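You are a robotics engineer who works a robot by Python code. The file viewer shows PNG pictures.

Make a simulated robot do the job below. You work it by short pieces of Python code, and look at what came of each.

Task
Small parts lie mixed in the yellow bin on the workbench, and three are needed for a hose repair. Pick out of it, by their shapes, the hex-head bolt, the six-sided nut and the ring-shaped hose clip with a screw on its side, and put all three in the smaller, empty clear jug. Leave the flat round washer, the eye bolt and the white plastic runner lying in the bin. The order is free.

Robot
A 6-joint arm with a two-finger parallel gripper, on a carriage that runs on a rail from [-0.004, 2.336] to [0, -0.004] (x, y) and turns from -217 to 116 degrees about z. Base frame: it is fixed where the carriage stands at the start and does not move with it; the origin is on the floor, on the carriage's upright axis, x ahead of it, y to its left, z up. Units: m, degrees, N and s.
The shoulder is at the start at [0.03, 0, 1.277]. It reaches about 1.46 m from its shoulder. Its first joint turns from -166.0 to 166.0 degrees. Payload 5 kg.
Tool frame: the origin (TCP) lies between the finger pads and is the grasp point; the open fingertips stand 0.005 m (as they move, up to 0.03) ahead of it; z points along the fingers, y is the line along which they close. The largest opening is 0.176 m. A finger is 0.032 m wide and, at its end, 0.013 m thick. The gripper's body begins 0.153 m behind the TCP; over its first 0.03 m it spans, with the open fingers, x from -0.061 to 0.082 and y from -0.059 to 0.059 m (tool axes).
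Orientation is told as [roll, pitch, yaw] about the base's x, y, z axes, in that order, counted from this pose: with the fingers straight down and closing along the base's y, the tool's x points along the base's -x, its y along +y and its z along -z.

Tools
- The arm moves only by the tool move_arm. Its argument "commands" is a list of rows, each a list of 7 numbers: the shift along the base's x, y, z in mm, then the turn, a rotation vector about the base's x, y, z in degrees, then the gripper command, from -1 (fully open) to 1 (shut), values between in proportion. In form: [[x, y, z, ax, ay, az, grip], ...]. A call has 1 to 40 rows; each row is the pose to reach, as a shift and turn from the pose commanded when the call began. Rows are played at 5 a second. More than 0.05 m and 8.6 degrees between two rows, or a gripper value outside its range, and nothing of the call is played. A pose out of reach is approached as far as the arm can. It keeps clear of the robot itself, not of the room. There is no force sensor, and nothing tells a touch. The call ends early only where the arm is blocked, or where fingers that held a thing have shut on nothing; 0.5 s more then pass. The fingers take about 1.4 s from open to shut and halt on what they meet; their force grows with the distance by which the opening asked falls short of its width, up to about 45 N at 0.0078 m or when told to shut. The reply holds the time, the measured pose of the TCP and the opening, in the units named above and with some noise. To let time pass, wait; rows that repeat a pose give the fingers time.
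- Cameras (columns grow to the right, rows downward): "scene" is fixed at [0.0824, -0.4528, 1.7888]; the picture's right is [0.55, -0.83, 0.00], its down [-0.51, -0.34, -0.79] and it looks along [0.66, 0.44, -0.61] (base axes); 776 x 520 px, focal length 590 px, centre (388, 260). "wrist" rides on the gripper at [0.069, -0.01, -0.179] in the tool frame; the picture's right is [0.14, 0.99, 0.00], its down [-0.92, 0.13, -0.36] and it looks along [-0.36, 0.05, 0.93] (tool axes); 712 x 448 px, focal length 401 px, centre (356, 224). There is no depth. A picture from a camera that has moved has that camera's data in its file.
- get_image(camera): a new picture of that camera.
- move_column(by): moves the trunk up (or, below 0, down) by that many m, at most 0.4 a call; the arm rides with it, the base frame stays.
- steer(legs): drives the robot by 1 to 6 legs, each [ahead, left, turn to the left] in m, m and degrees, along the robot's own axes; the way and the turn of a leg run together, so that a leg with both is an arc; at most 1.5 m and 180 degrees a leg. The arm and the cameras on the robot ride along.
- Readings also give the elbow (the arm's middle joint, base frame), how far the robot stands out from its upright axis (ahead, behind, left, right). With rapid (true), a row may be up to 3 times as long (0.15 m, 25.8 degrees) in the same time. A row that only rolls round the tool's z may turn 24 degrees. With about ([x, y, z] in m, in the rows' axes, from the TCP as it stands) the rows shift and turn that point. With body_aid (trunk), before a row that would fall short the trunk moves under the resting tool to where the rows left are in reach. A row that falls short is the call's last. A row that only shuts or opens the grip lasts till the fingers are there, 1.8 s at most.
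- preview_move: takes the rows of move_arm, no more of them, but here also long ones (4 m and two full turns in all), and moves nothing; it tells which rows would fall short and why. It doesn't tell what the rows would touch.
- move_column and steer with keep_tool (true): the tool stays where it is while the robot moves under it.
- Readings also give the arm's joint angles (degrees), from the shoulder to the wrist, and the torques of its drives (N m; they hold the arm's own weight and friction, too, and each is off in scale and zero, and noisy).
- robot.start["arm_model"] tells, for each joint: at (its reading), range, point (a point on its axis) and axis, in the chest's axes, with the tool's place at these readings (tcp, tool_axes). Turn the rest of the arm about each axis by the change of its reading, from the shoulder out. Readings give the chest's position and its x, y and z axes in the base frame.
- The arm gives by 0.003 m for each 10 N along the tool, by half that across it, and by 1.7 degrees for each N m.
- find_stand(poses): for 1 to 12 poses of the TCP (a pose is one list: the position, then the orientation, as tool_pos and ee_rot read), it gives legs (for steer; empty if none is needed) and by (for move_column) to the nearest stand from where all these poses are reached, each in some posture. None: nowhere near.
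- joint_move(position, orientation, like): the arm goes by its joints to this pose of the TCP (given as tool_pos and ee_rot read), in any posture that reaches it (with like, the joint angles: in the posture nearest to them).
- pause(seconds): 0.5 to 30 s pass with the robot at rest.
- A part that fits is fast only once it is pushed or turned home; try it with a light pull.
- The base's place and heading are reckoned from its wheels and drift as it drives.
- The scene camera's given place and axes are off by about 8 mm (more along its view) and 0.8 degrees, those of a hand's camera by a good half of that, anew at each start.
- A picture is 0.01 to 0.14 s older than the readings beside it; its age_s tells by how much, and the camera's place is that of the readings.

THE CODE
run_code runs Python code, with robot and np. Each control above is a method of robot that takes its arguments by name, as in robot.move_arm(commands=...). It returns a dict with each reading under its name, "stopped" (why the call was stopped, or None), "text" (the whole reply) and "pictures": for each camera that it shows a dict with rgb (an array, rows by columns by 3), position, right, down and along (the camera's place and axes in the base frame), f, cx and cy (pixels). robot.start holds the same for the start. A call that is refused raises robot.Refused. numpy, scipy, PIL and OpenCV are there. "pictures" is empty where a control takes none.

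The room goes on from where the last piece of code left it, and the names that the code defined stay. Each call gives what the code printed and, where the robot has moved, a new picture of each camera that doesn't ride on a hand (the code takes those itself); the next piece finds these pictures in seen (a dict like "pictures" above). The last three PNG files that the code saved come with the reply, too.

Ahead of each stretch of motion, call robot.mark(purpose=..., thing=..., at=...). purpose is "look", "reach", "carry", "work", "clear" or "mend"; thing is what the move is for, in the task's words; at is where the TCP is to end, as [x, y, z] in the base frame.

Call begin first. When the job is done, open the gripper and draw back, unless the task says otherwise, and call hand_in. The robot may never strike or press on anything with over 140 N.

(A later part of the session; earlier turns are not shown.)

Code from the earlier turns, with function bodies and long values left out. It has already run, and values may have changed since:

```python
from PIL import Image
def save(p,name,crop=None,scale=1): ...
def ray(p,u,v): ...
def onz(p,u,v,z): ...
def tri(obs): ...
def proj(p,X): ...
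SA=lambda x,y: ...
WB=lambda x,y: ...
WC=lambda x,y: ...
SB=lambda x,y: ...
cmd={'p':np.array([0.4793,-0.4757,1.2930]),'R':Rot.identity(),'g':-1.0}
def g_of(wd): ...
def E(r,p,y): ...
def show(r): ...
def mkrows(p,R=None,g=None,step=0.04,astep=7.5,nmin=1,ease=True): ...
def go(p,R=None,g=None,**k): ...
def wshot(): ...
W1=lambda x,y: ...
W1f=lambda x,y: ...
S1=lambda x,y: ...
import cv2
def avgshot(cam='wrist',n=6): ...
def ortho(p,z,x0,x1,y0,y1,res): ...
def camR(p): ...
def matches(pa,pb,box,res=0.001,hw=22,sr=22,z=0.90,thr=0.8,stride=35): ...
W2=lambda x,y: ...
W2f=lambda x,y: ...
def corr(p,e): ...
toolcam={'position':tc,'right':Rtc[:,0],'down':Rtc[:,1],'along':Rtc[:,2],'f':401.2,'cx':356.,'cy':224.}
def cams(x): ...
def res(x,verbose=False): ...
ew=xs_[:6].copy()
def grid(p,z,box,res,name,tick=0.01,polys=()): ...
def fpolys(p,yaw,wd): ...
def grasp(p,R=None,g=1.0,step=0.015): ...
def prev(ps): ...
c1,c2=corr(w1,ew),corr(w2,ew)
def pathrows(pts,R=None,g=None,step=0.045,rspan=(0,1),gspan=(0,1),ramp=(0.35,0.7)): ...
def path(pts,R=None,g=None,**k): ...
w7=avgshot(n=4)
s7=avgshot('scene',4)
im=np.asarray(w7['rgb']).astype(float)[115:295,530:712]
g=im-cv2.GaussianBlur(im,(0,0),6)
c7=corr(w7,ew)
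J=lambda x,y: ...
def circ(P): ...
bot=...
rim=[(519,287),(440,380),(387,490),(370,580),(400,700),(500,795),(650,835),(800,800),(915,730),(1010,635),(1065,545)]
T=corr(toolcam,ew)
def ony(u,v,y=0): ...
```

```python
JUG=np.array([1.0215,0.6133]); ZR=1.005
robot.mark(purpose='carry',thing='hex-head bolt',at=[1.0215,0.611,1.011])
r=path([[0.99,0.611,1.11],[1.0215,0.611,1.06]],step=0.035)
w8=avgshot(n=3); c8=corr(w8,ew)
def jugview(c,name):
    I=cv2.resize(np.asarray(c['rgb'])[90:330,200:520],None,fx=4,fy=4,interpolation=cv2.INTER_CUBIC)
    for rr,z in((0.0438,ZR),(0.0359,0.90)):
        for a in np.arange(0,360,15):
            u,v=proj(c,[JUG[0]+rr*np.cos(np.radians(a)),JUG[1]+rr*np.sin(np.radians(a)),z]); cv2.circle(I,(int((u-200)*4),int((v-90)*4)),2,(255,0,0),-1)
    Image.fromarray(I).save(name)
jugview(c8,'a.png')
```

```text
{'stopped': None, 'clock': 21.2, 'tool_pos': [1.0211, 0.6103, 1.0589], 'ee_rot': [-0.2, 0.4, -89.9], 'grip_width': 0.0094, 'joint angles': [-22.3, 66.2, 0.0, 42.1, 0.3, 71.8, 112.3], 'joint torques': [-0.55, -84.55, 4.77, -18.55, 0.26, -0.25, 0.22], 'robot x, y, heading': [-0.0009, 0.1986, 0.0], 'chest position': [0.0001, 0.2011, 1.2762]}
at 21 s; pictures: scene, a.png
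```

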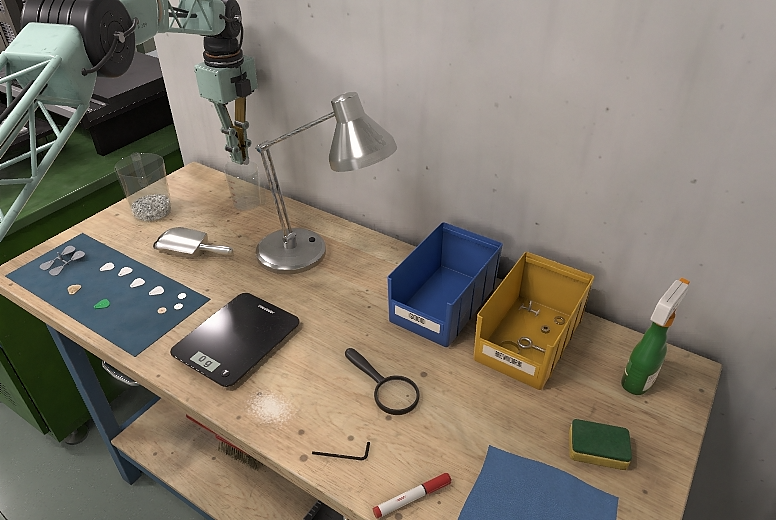

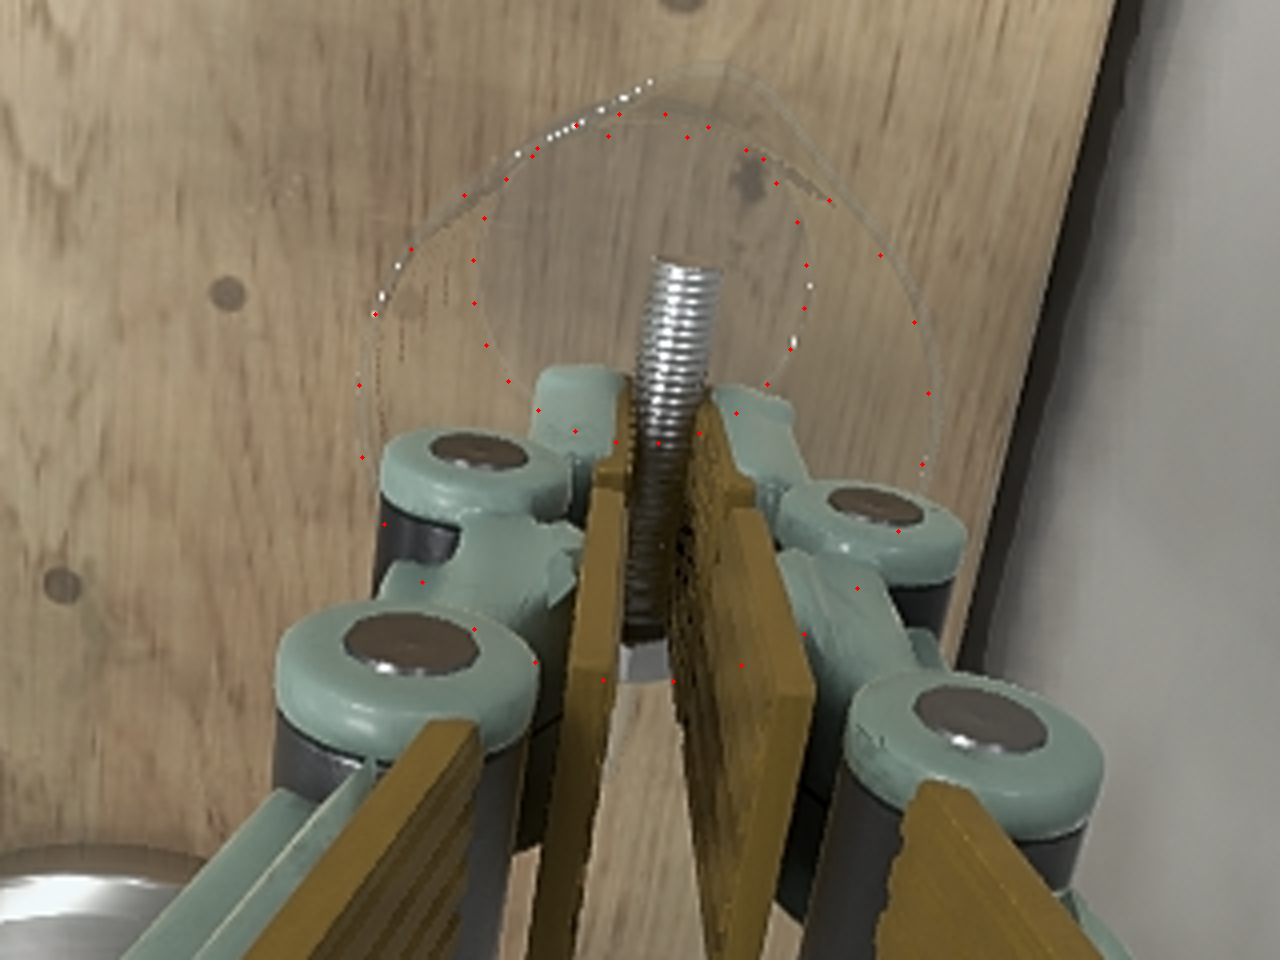

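```python
JUG=np.array([1.0225,0.614]); ZR=1.007
r=go([1.023,0.6125,1.013],step=0.018)
robot.mark(purpose='clear',thing='hex-head bolt',at=[1.02,0.612,1.08])
r=go(cmd['p'],g=g_of(0.024))
w9=avgshot(n=2); jugview(corr(w9,ew),'a.png')
```

```text
{'stopped': None, 'clock': 22.6, 'tool_pos': [1.0236, 0.6136, 1.0124], 'ee_rot': [-0.2, 0.4, -89.9], 'grip_width': 0.0094, 'joint angles': [-22.4, 68.6, 0.0, 42.5, 0.3, 69.1, 112.3], 'joint torques': [-1.79, -84.0, 5.36, -18.18, 0.0, -0.19, 0.08], 'robot x, y, heading': [-0.0009, 0.1986, 0.0], 'chest position': [0.0001, 0.2011, 1.2762]}
{'stopped': None, 'clock': 23.3, 'tool_pos': [1.0236, 0.6136, 1.0124], 'ee_rot': [-0.2, 0.4, -89.9], 'grip_width': 0.0239, 'joint angles': [-22.4, 68.5, 0.0, 42.5, 0.3, 69.0, 112.3], 'joint torques': [-0.51, -83.67, 4.59, -18.65, 0.07, -0.05, 0.1], 'robot x, y, heading': [-0.0009, 0.1986, 0.0], 'chest position': [0.0002, 0.2011, 1.2762]}
at 24 s; pictures: scene, a.png
```

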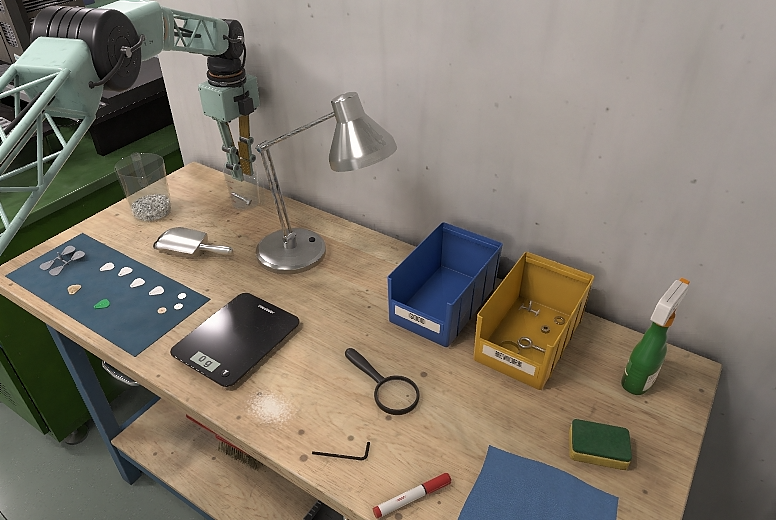

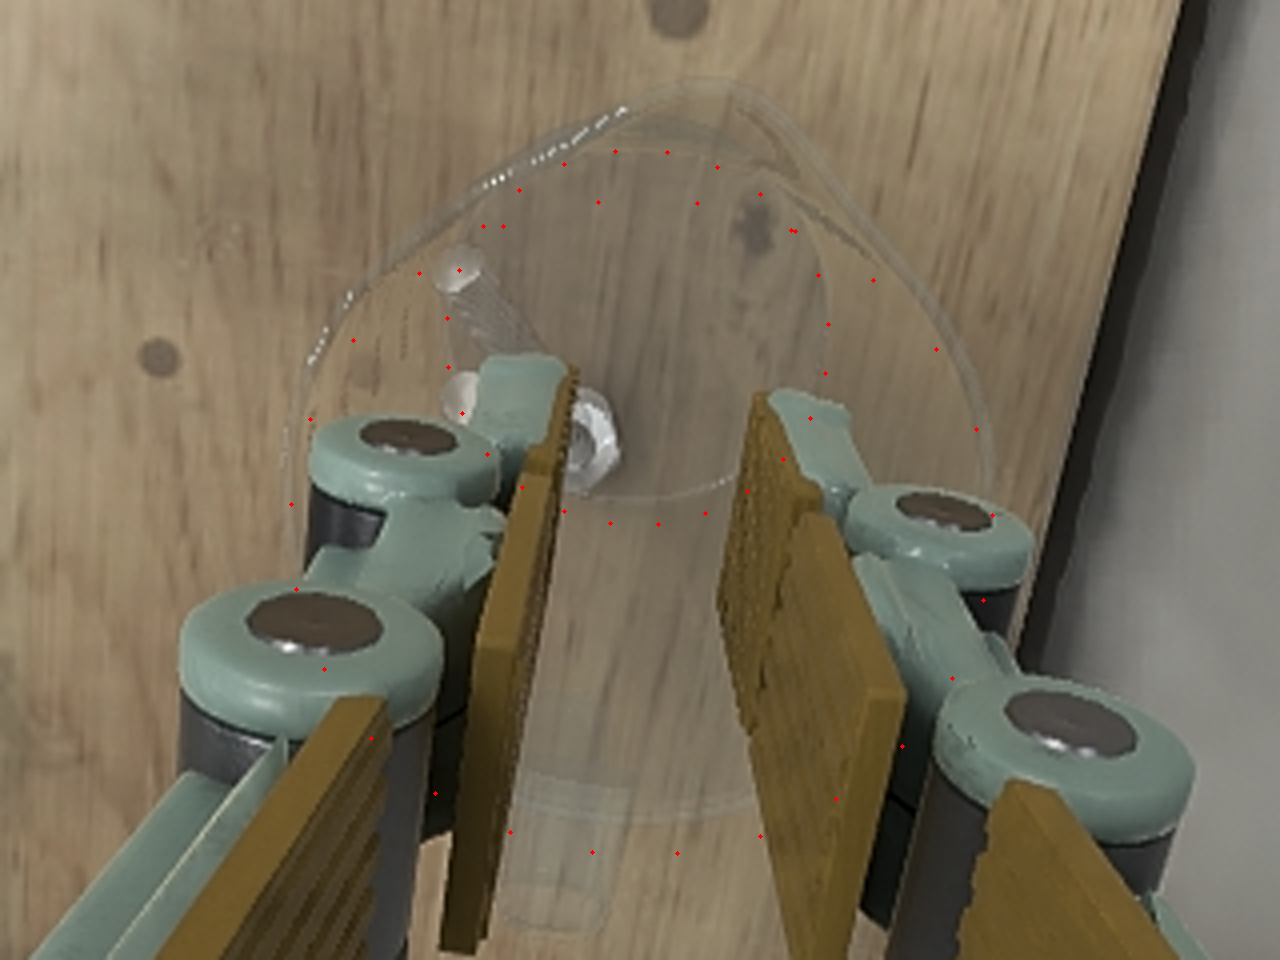

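```python
w9=avgshot(n=3); c9=corr(w9,ew); jugview(c9,'a.png')
grid(c1,0.908,(0.975,1.065,-0.295,-0.225),0.0001,'b.png')
s9=avgshot('scene',4); save(s9,'c.png',(205,140,295,220),8)
```

```text
at 24 s; pictures: a.png, b.png, c.png
```

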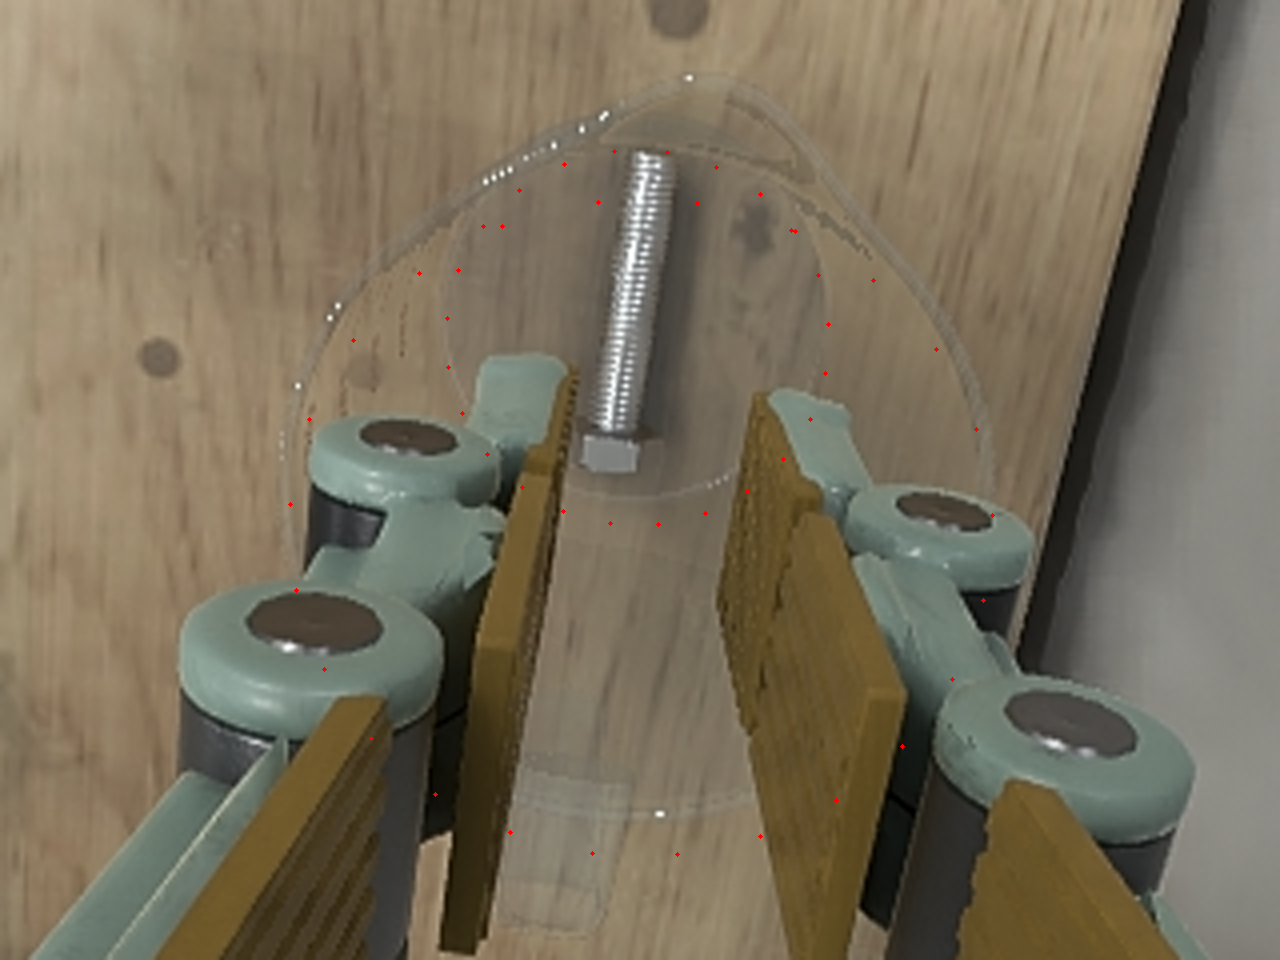

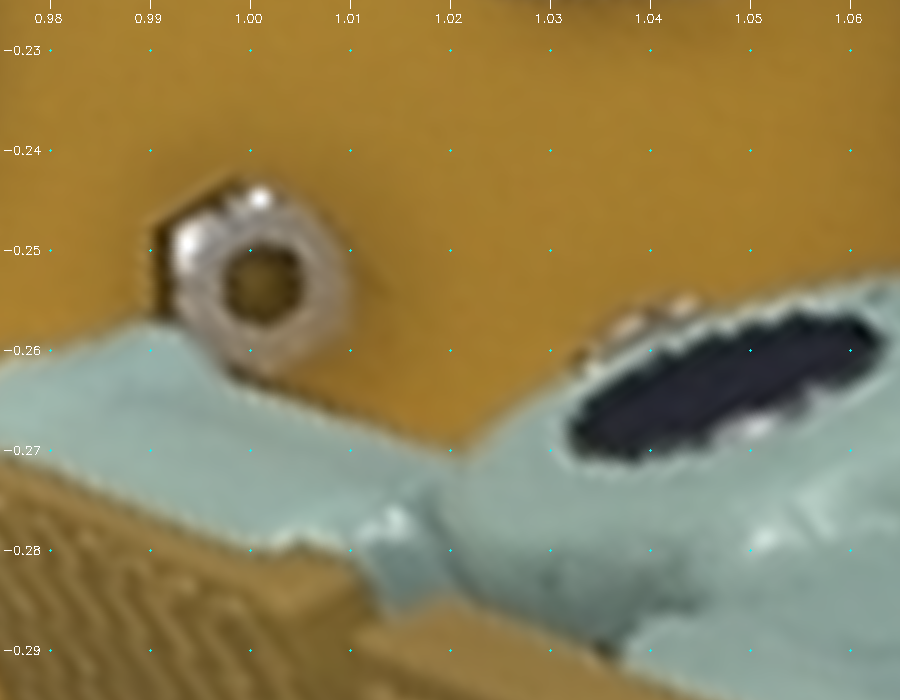

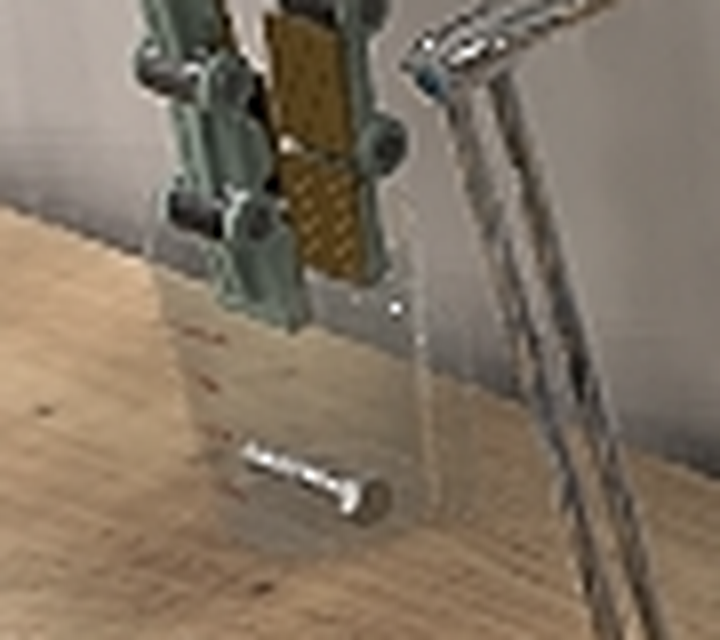

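```python
JUG=np.array([1.022,0.618])
r=go([1.018,0.612,1.075],step=0.035)
robot.mark(purpose='reach',thing='six-sided nut',at=[1.001,-0.253,0.933])
pts=[[0.93,0.61,1.11],[0.68,0.57,1.12],[0.63,0.2,1.12],[0.68,-0.17,1.12],[0.99,-0.252,1.12],[1.001,-0.252,1.06],[1.001,-0.252,1.0]]
rows,*_=pathrows(pts,step=0.047); A=np.array(rows)[:,:3]/1000+cmd['p']; print(len(rows)); print(A[-14:].round(3))
r=path(pts,g=g_of(0.030),step=0.047,gspan=(0.2,0.22))
w10=avgshot(n=3); c10=corr(w10,ew)
save(w10,'a.png',(200,100,520,320),4)
grid(c10,0.908,(0.93,1.07,-0.30,-0.20),0.00013,'b.png',polys=fpolys(r['tool_pos'],r['ee_rot'][2],r['grip_width']))
```

```text
{'stopped': None, 'clock': 24.8, 'tool_pos': [1.0175, 0.6132, 1.0754], 'ee_rot': [-0.1, 0.4, -89.9], 'grip_width': 0.0239, 'joint angles': [-22.5, 65.4, 0.0, 42.1, 0.3, 72.5, 112.4], 'joint torques': [-0.85, -82.42, 4.89, -18.09, 0.08, -0.33, 0.11], 'robot x, y, heading': [-0.0009, 0.1986, 0.0], 'chest position': [-0.0001, 0.2011, 1.2761]}
33
[[ 0.657 -0.001  1.12 ]
 [ 0.668 -0.046  1.12 ]
 [ 0.684 -0.089  1.12 ]
 [ 0.708 -0.129  1.12 ]
 [ 0.74  -0.162  1.12 ]
 [ 0.778 -0.189  1.12 ]
 [ 0.82  -0.207  1.12 ]
 [ 0.865 -0.219  1.12 ]
 [ 0.909 -0.231  1.118]
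 [ 0.954 -0.242  1.112]
 [ 0.994 -0.252  1.094]
 [ 1.    -0.252  1.049]
 [ 1.001 -0.252  1.016]
 [ 1.001 -0.252  1.   ]]
{'stopped': None, 'clock': 31.9, 'tool_pos': [1.0011, -0.2512, 1.0019], 'ee_rot': [-0.5, 0.4, -90.0], 'grip_width': 0.0301, 'joint angles': [25.0, 68.8, 0.0, 43.4, 0.1, 68.3, 65.0], 'joint torques': [-1.33, -82.42, 5.17, -17.79, 0.16, 0.09, 0.13], 'robot x, y, heading': [-0.0009, 0.1986, 0.0], 'chest position': [-0.0, 0.2012, 1.2763]}
at 32 s; pictures: scene, a.png, b.png
```

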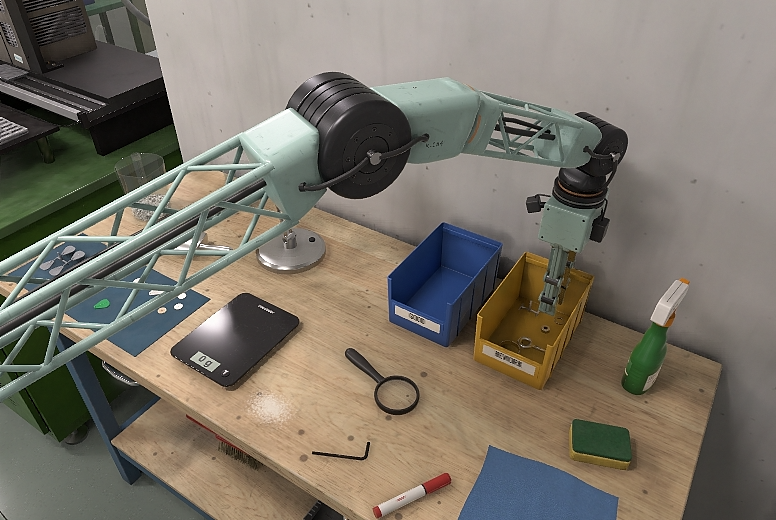

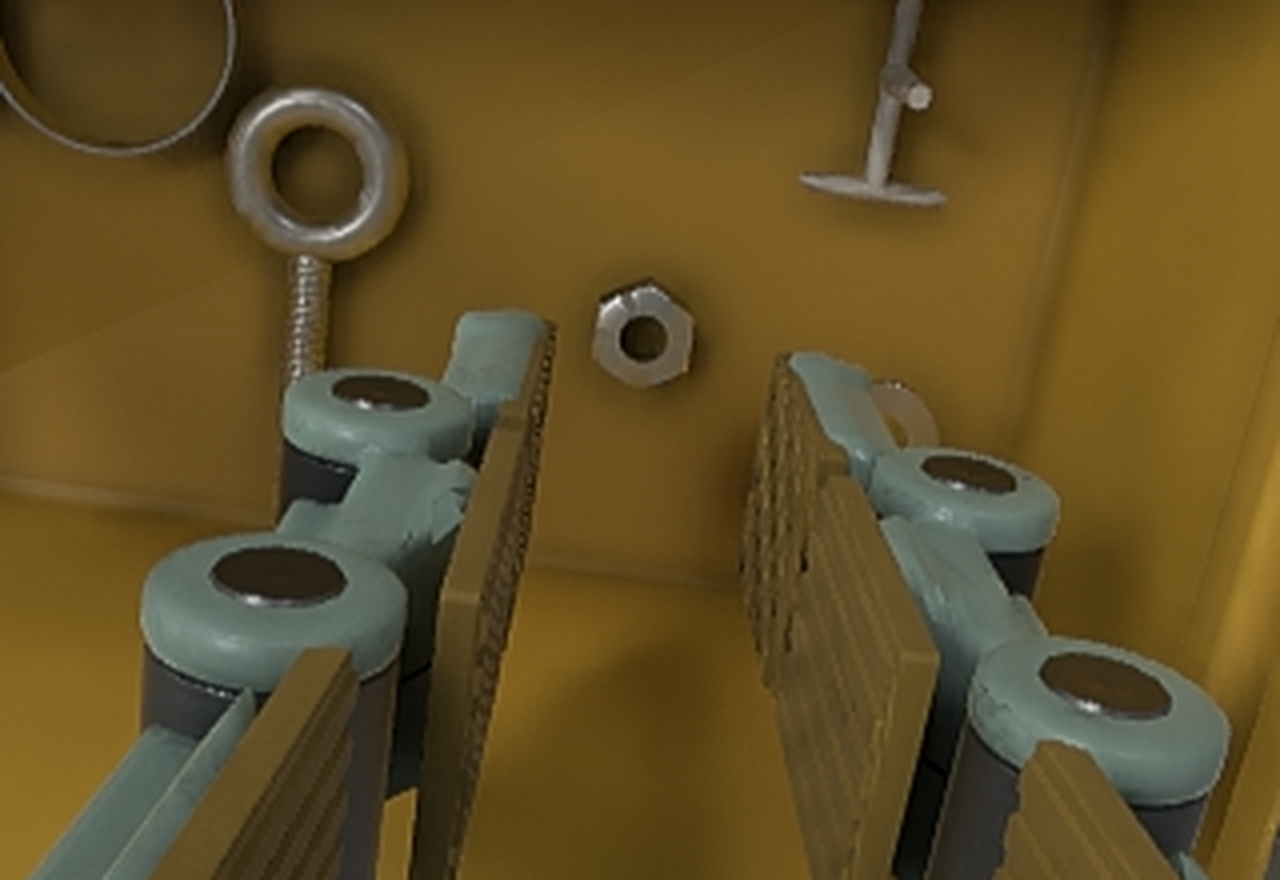

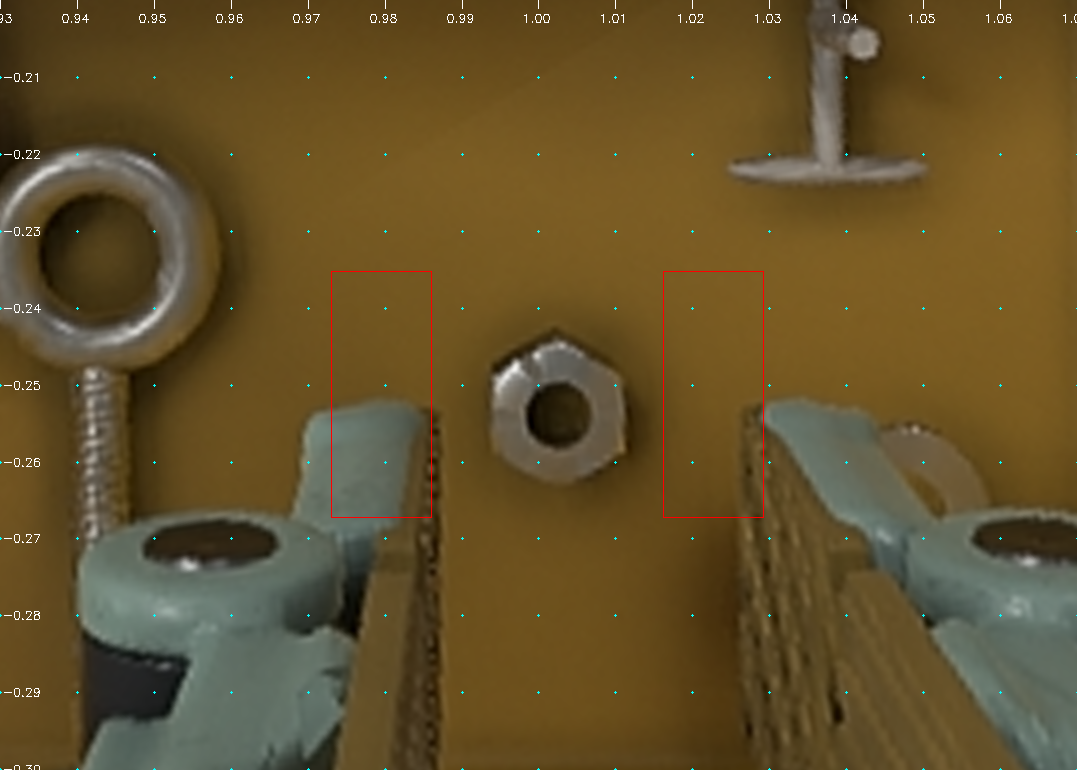

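```python
r=go([1.0028,-0.2535,0.9325],step=0.022)
w11=avgshot(n=2); save(w11,'a.png',(260,140,460,300),5)
if abs(r['tool_pos'][2]-0.9328)<0.0013 and abs(r['tool_pos'][0]-1.0027)<0.003:
    r=go(cmd['p'],g=g_of(0.0125))
    w12=avgshot(n=2); save(w12,'b.png',(260,140,460,300),5)
```

```text
{'stopped': None, 'clock': 33.3, 'tool_pos': [1.0036, -0.2538, 0.9332], 'ee_rot': [-0.3, 0.1, -89.9], 'grip_width': 0.0301, 'joint angles': [25.1, 72.5, 0.0, 43.2, 0.1, 64.7, 64.9], 'joint torques': [-0.83, -83.15, 5.33, -17.75, 0.0, 0.41, 0.18], 'robot x, y, heading': [-0.0009, 0.1986, 0.0], 'chest position': [-0.0, 0.2012, 1.2763]}
{'stopped': None, 'clock': 34.1, 'tool_pos': [1.002, -0.2533, 0.9321], 'ee_rot': [-0.3, 0.1, -89.9], 'grip_width': 0.0162, 'joint angles': [25.1, 72.4, 0.0, 43.4, 0.1, 64.5, 64.9], 'joint torques': [-1.21, -85.52, 4.47, -17.24, -0.02, -0.33, 0.11], 'robot x, y, heading': [-0.0009, 0.1986, 0.0], 'chest position': [0.0002, 0.2011, 1.2762]}
at 34 s; pictures: scene, a.png, b.png
```

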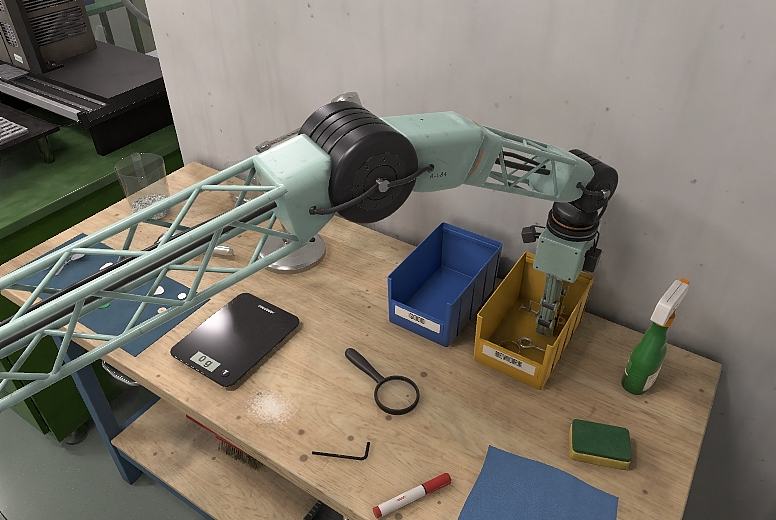

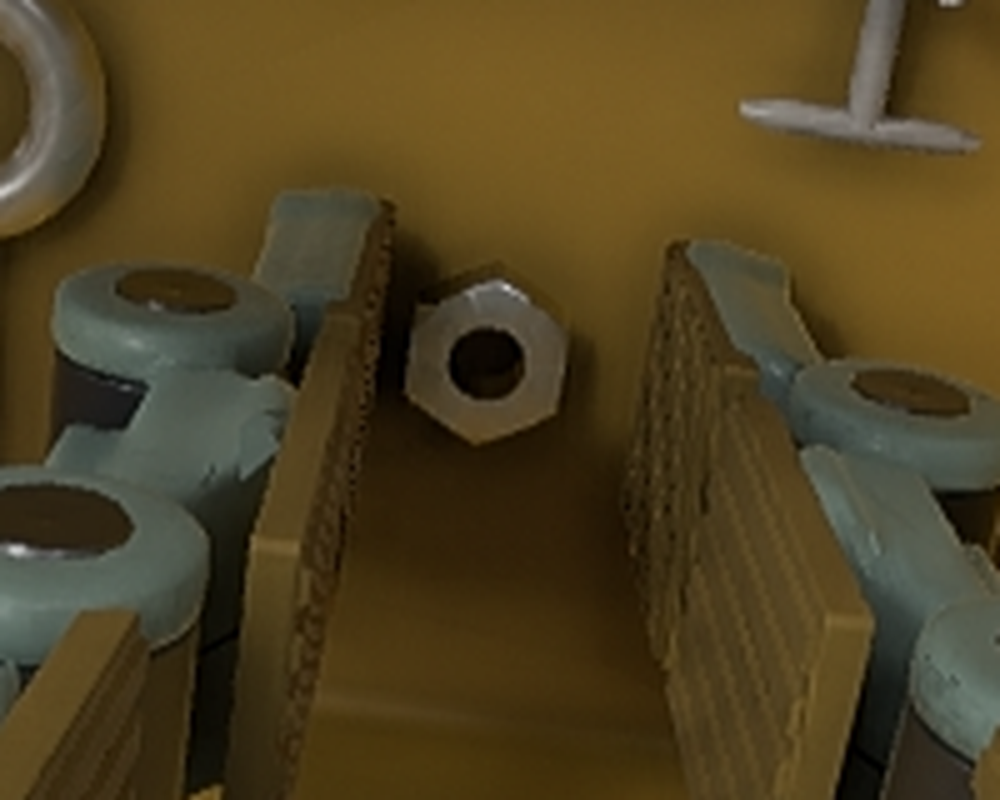

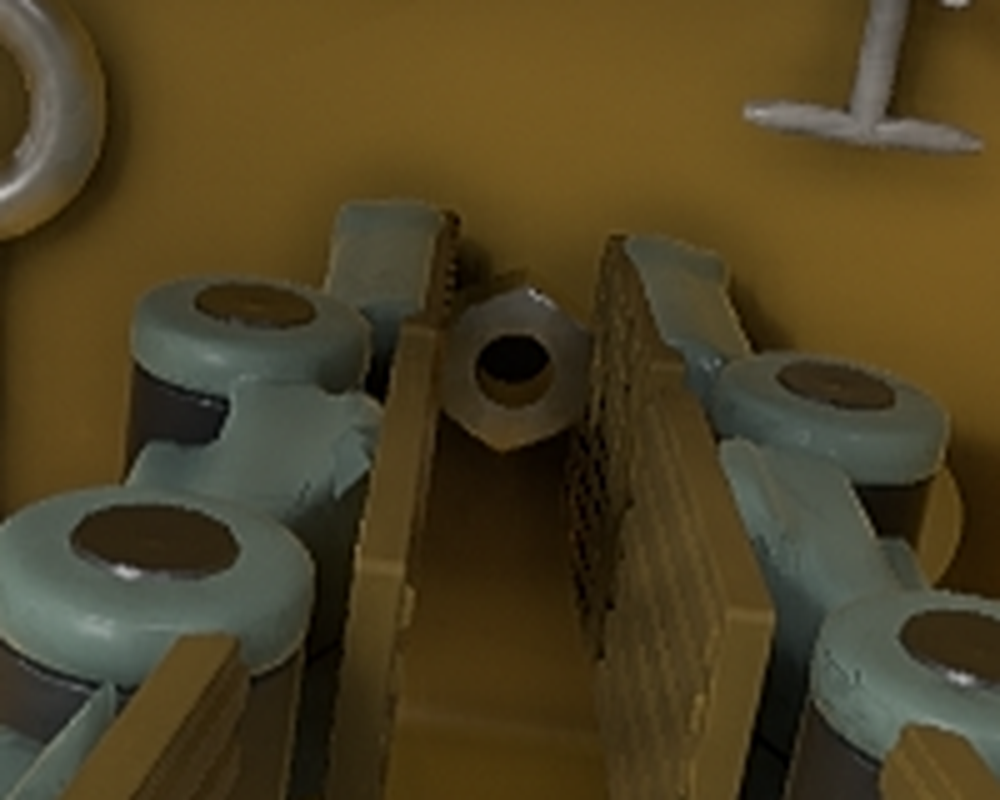

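```python
robot.mark(purpose='carry',thing='six-sided nut',at=[1.022,0.618,1.012])
r=path([[1.0,-0.252,1.02],[0.95,-0.245,1.085]],step=0.035)
w13=avgshot(n=3); c13=corr(w13,ew); save(w13,'a.png',(200,90,520,310),4)
c11=corr(w11,ew)
print('nut top',tri([(c10,200+643/4,100+339/4),(c11,260+487/5,140+362/5)]),'runB',tri([(c10,200+875/4,100+189/4),(c11,260+864/5,140+126/5)]))
grid(c13,0.910,(0.84,0.98,-0.27,-0.15),0.00014,'b.png')
```

```text
{'stopped': None, 'clock': 36.1, 'tool_pos': [0.9501, -0.2444, 1.0845], 'ee_rot': [-0.3, 0.1, -89.9], 'grip_width': 0.0162, 'joint angles': [25.9, 58.7, 0.0, 56.2, 0.0, 65.5, 64.1], 'joint torques': [-0.99, -79.63, 4.97, -18.5, 0.08, -0.26, 0.03], 'robot x, y, heading': [-0.0009, 0.1986, 0.0], 'chest position': [0.0001, 0.2011, 1.2762]}
nut top (array([ 1.0029, -0.2605,  0.8832]), [0.0007, 0.0007]) runB (array([ 1.0439, -0.2272,  0.8725]), [0.0001, 0.0001])
at 36 s; pictures: scene, a.png, b.png
```

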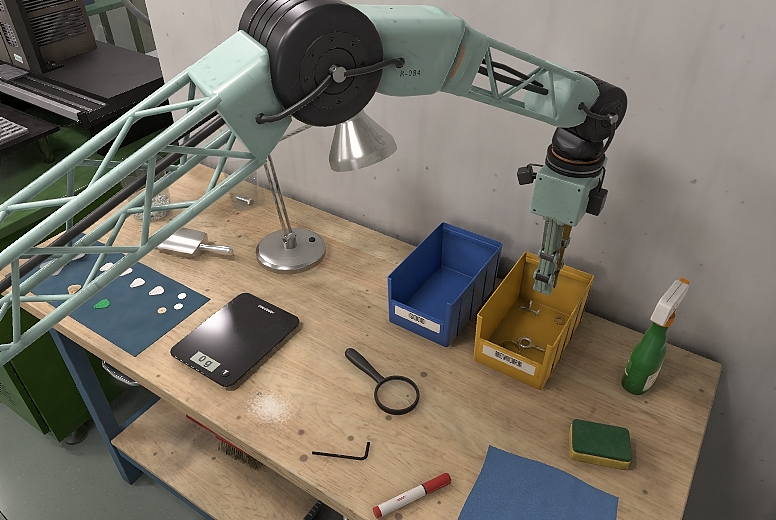

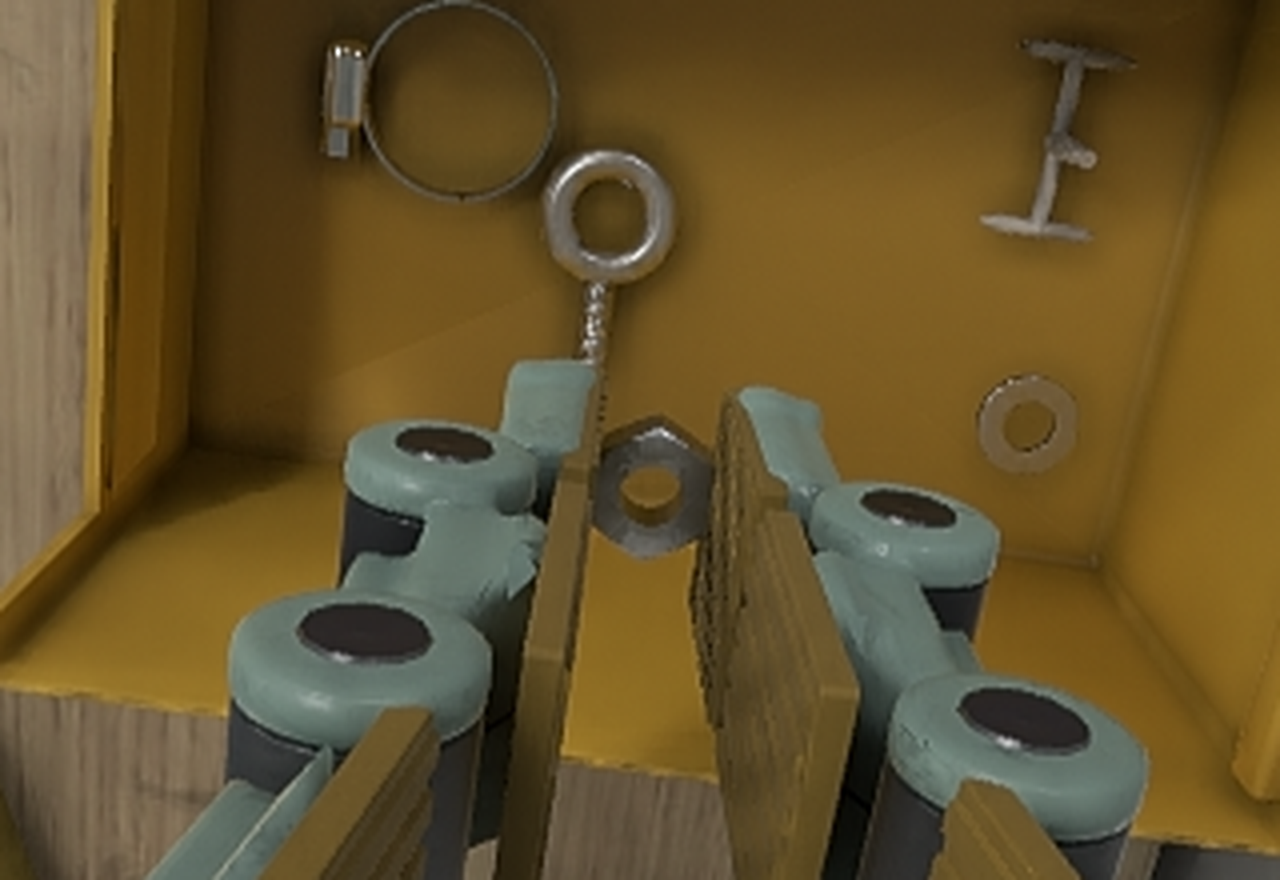

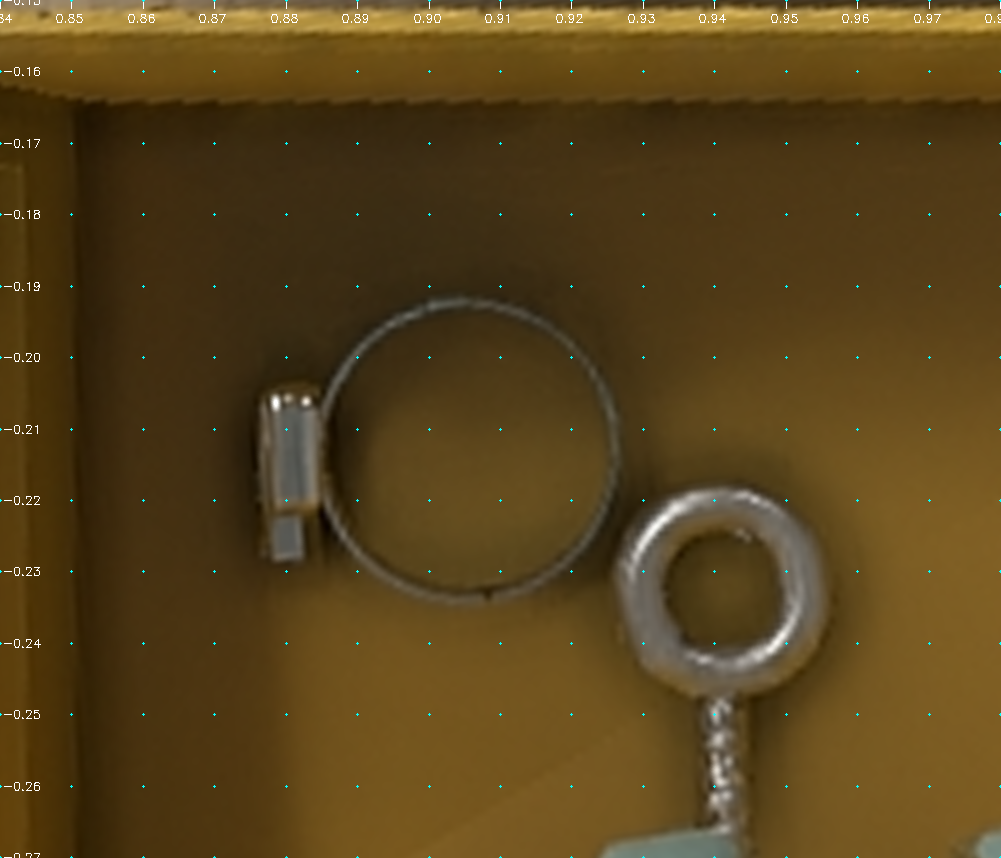

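```python
pts=[[0.86,-0.225,1.11],[0.67,-0.14,1.12],[0.63,0.2,1.12],[0.68,0.57,1.12],[1.0,0.617,1.12],[1.022,0.618,1.07],[1.022,0.618,1.05]]
rows,*_=pathrows(pts,step=0.043); print(len(rows))
r=path(pts,step=0.043)
w14=avgshot(n=2); jugview(corr(w14,ew),'a.png')
```

```text
33
{'stopped': None, 'clock': 43.2, 'tool_pos': [1.0216, 0.6185, 1.0494], 'ee_rot': [-0.3, 0.1, -89.9], 'grip_width': 0.0162, 'joint angles': [-22.7, 67.1, 0.0, 41.2, 0.3, 71.9, 112.6], 'joint torques': [-1.54, -84.49, 5.01, -18.13, 0.02, -0.11, 0.24], 'robot x, y, heading': [-0.0009, 0.1986, 0.0], 'chest position': [0.0001, 0.2011, 1.2762]}
at 43 s; pictures: scene, a.png
```

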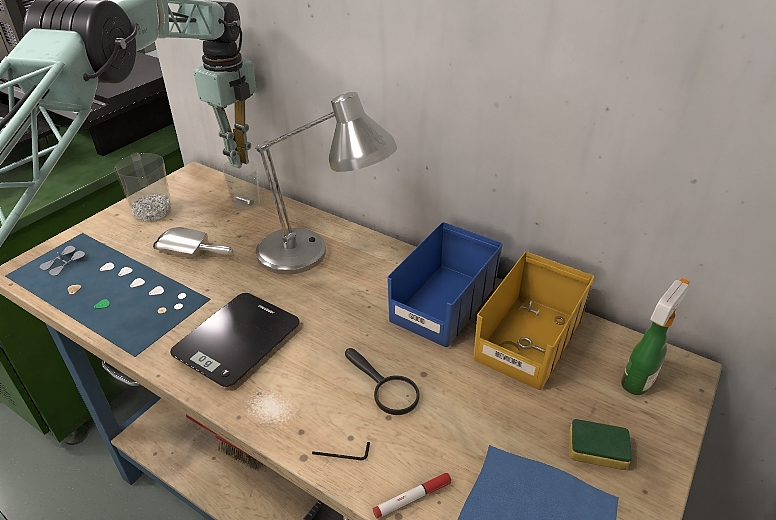

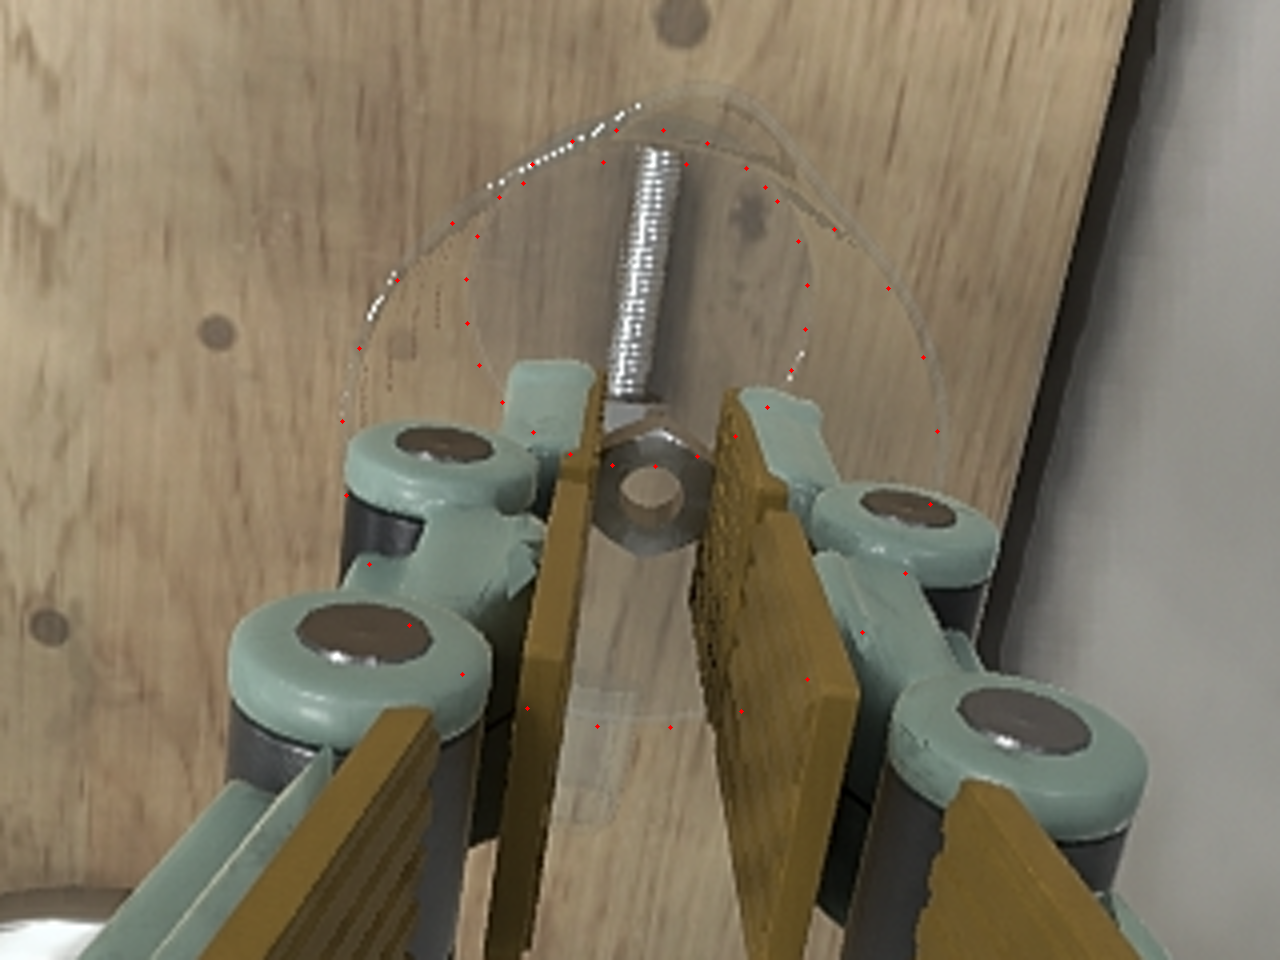

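```python
r=go([1.0225,0.6185,1.011],step=0.018)
robot.mark(purpose='clear',thing='six-sided nut',at=[1.018,0.618,1.075])
r=go(cmd['p'],g=g_of(0.023))
import time
w15=avgshot(n=1); time.sleep(0.7); w15=avgshot(n=1); jugview(corr(w15,ew),'a.png')
s15=avgshot('scene',3); save(s15,'b.png',(195,60,295,220),6)
# finger geometry
T=corr(toolcam,ew)
def onx(u,v,x):
    o,d=ray(T,u,v); return (o+d*(x-o[0])/d[0]).round(4)
for x in (0.018,0.020,0.022):
    print(x,'hub1',onx(240+258/5,120+385/5,x),onx(240+1030/5,120+494/5,x),'hub2',onx(528/2,485/2,x),onx(961/2,543/2,x))
    print('  outer',onx(240+134/5,120+400/5,x-0.002),onx(240+1144/5,120+535/5,x-0.002),onx(461/2,497/2,x-0.002),onx(1024/2,570/2,x-0.002))
    print('  w1 hub2',onx(333/1.5,355/1.5,x),onx(779/1.5,414/1.5,x),'hub1',onx(390/1.5,289/1.5,x),onx(712/1.5,332/1.5,x))
```

```text
{'stopped': None, 'clock': 44.3, 'tool_pos': [1.0221, 0.6195, 1.0098], 'ee_rot': [-0.3, 0.1, -89.9], 'grip_width': 0.0162, 'joint angles': [-22.7, 69.0, 0.0, 41.6, 0.3, 69.6, 112.6], 'joint torques': [-0.97, -84.47, 5.32, -19.05, 0.06, 0.09, 0.13], 'robot x, y, heading': [-0.0009, 0.1986, 0.0], 'chest position': [0.0001, 0.2011, 1.2762]}
{'stopped': None, 'clock': 45.1, 'tool_pos': [1.0221, 0.6193, 1.0097], 'ee_rot': [-0.2, 0.1, -89.9], 'grip_width': 0.0227, 'joint angles': [-22.7, 68.9, 0.0, 41.8, 0.3, 69.4, 112.6], 'joint torques': [-1.58, -84.03, 4.69, -18.52, 0.18, -0.18, 0.15], 'robot x, y, heading': [-0.0009, 0.1986, 0.0], 'chest position': [0.0002, 0.2011, 1.2762]}
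0.018 hub1 [ 0.018  -0.034  -0.0173] [ 0.018   0.0334 -0.0178] hub2 [ 0.018  -0.0352 -0.0662] [ 0.018   0.0345 -0.0664]
  outer [ 0.016  -0.0439 -0.0199] [ 0.016   0.0439 -0.0187] [ 0.016  -0.0447 -0.0694] [ 0.016   0.0446 -0.0691]
  w1 hub2 [ 0.018  -0.0484 -0.066 ] [ 0.018   0.0476 -0.0659] hub1 [ 0.018  -0.0475 -0.0174] [ 0.018   0.0468 -0.0158]
0.02 hub1 [ 0.02   -0.0333 -0.0234] [ 0.02    0.0317 -0.0239] hub2 [ 0.02   -0.0344 -0.0705] [ 0.02    0.0327 -0.0707]
  outer [ 0.018  -0.0429 -0.0256] [ 0.018   0.0418 -0.0245] [ 0.018  -0.0436 -0.0734] [ 0.018   0.0425 -0.0731]
  w1 hub2 [ 0.02   -0.0471 -0.0703] [ 0.02    0.0454 -0.0702] hub1 [ 0.02   -0.0462 -0.0235] [ 0.02    0.0446 -0.022 ]
0.022 hub1 [ 0.022  -0.0325 -0.0294] [ 0.022   0.03   -0.0299] hub2 [ 0.022  -0.0337 -0.0747] [ 0.022   0.031  -0.0749]
  outer [ 0.02   -0.0418 -0.0314] [ 0.02    0.0398 -0.0303] [ 0.02   -0.0425 -0.0774] [ 0.02    0.0404 -0.0771]
  w1 hub2 [ 0.022  -0.0459 -0.0746] [ 0.022   0.0431 -0.0745] hub1 [ 0.022  -0.045  -0.0295] [ 0.022   0.0423 -0.0281]
at 45 s; pictures: scene, a.png, b.png
```

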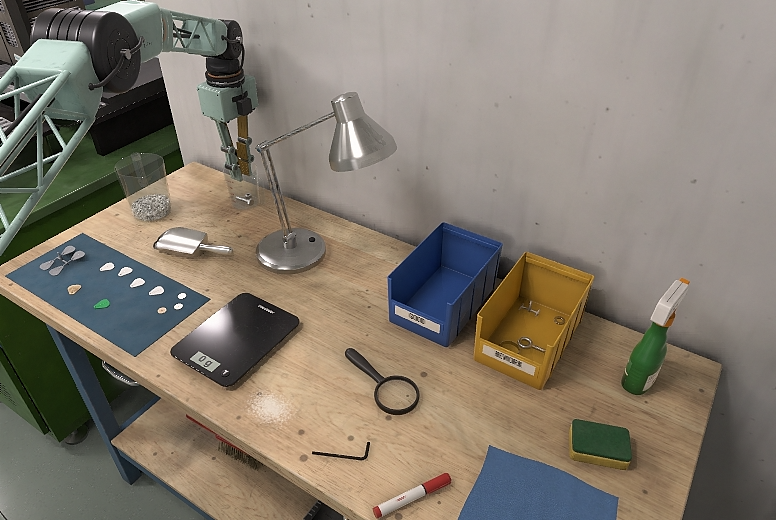

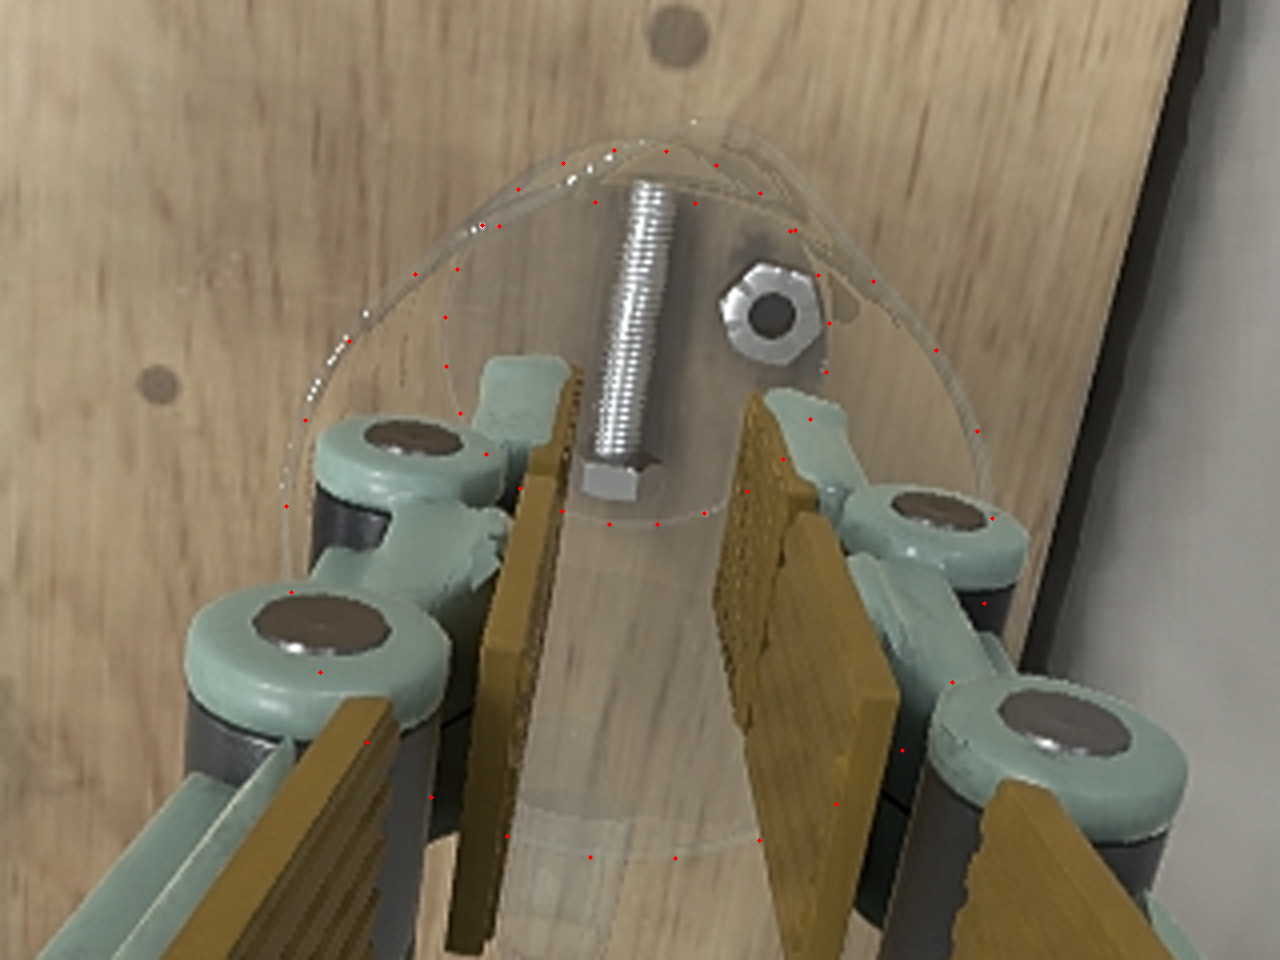

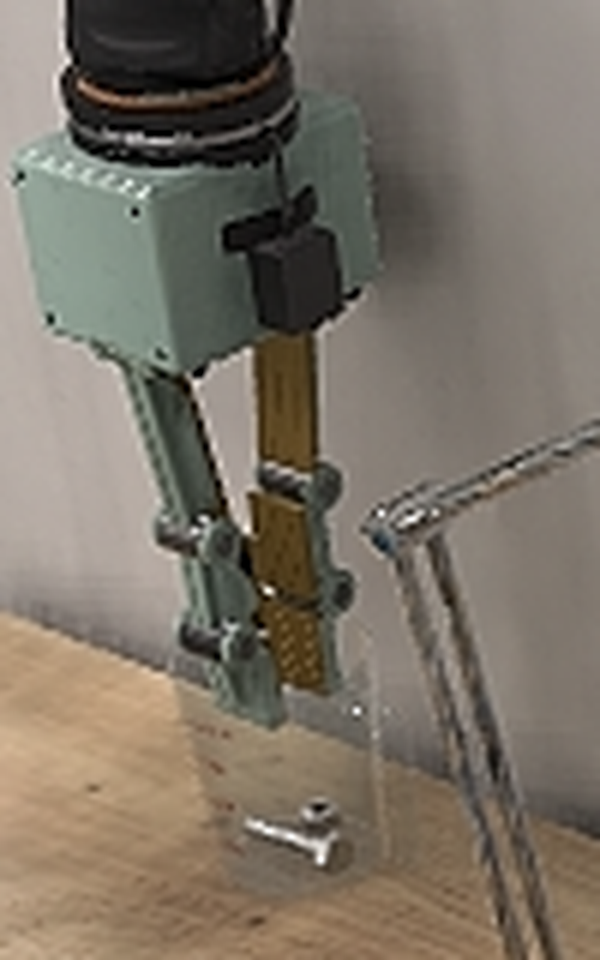

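```python
r=go([1.018,0.618,1.075],step=0.035)
CL=np.array([0.9060,-0.2132]); yaw=-5.0
ty=np.array([-np.sin(np.radians(yaw)),np.cos(np.radians(yaw))]); G=CL-0.0175*ty; print(G)
robot.mark(purpose='reach',thing='ring-shaped hose clip',at=[float(G[0]),float(G[1]),0.933])
pts=[[0.93,0.61,1.11],[0.68,0.57,1.12],[0.63,0.2,1.12],[0.66,-0.17,1.12],[0.89,G[1],1.11],[*G,1.05],[*G,0.975]]
rows,*_=pathrows(pts,step=0.047); A=np.array(rows)[:,:3]/1000+cmd['p']; print(len(rows)); print(A[-10:].round(3))
r=path(pts,R=E(0,0,yaw),step=0.047,rspan=(0.25,0.82))
w16=avgshot(n=3); c16=corr(w16,ew)
save(w16,'a.png',(200,100,520,320),4)
grid(c16,0.910,(0.86,0.97,-0.27,-0.18),0.00012,'b.png',polys=fpolys(r['tool_pos'],r['ee_rot'][2],r['grip_width']))
```

```text
{'stopped': None, 'clock': 46.0, 'tool_pos': [1.0192, 0.6168, 1.0749], 'ee_rot': [0.0, 0.2, -90.0], 'grip_width': 0.0227, 'joint angles': [-22.7, 65.6, 0.0, 41.6, 0.3, 72.7, 112.7], 'joint torques': [-2.12, -83.96, 4.78, -18.56, 0.21, -0.41, -0.01], 'robot x, y, heading': [-0.0009, 0.1986, 0.0], 'chest position': [0.0005, 0.2011, 1.2762]}
[ 0.90447477 -0.23063341]
32
[[ 0.68  -0.123  1.119]
 [ 0.706 -0.16   1.118]
 [ 0.742 -0.188  1.116]
 [ 0.785 -0.203  1.114]
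 [ 0.829 -0.214  1.11 ]
 [ 0.873 -0.225  1.101]
 [ 0.899 -0.231  1.068]
 [ 0.904 -0.231  1.023]
 [ 0.904 -0.231  0.991]
 [ 0.904 -0.231  0.975]]
{'stopped': None, 'clock': 52.9, 'tool_pos': [0.9047, -0.2304, 0.9743], 'ee_rot': [0.0, 0.4, -5.0], 'grip_width': 0.0227, 'joint angles': [26.3, 59.4, 0.0, 69.6, -0.2, 51.3, -21.1], 'joint torques': [-0.86, -77.83, 4.7, -15.31, 0.14, -0.2, 0.03], 'robot x, y, heading': [-0.0009, 0.1986, 0.0], 'chest position': [0.0002, 0.2011, 1.2763]}
at 53 s; pictures: scene, a.png, b.png
```

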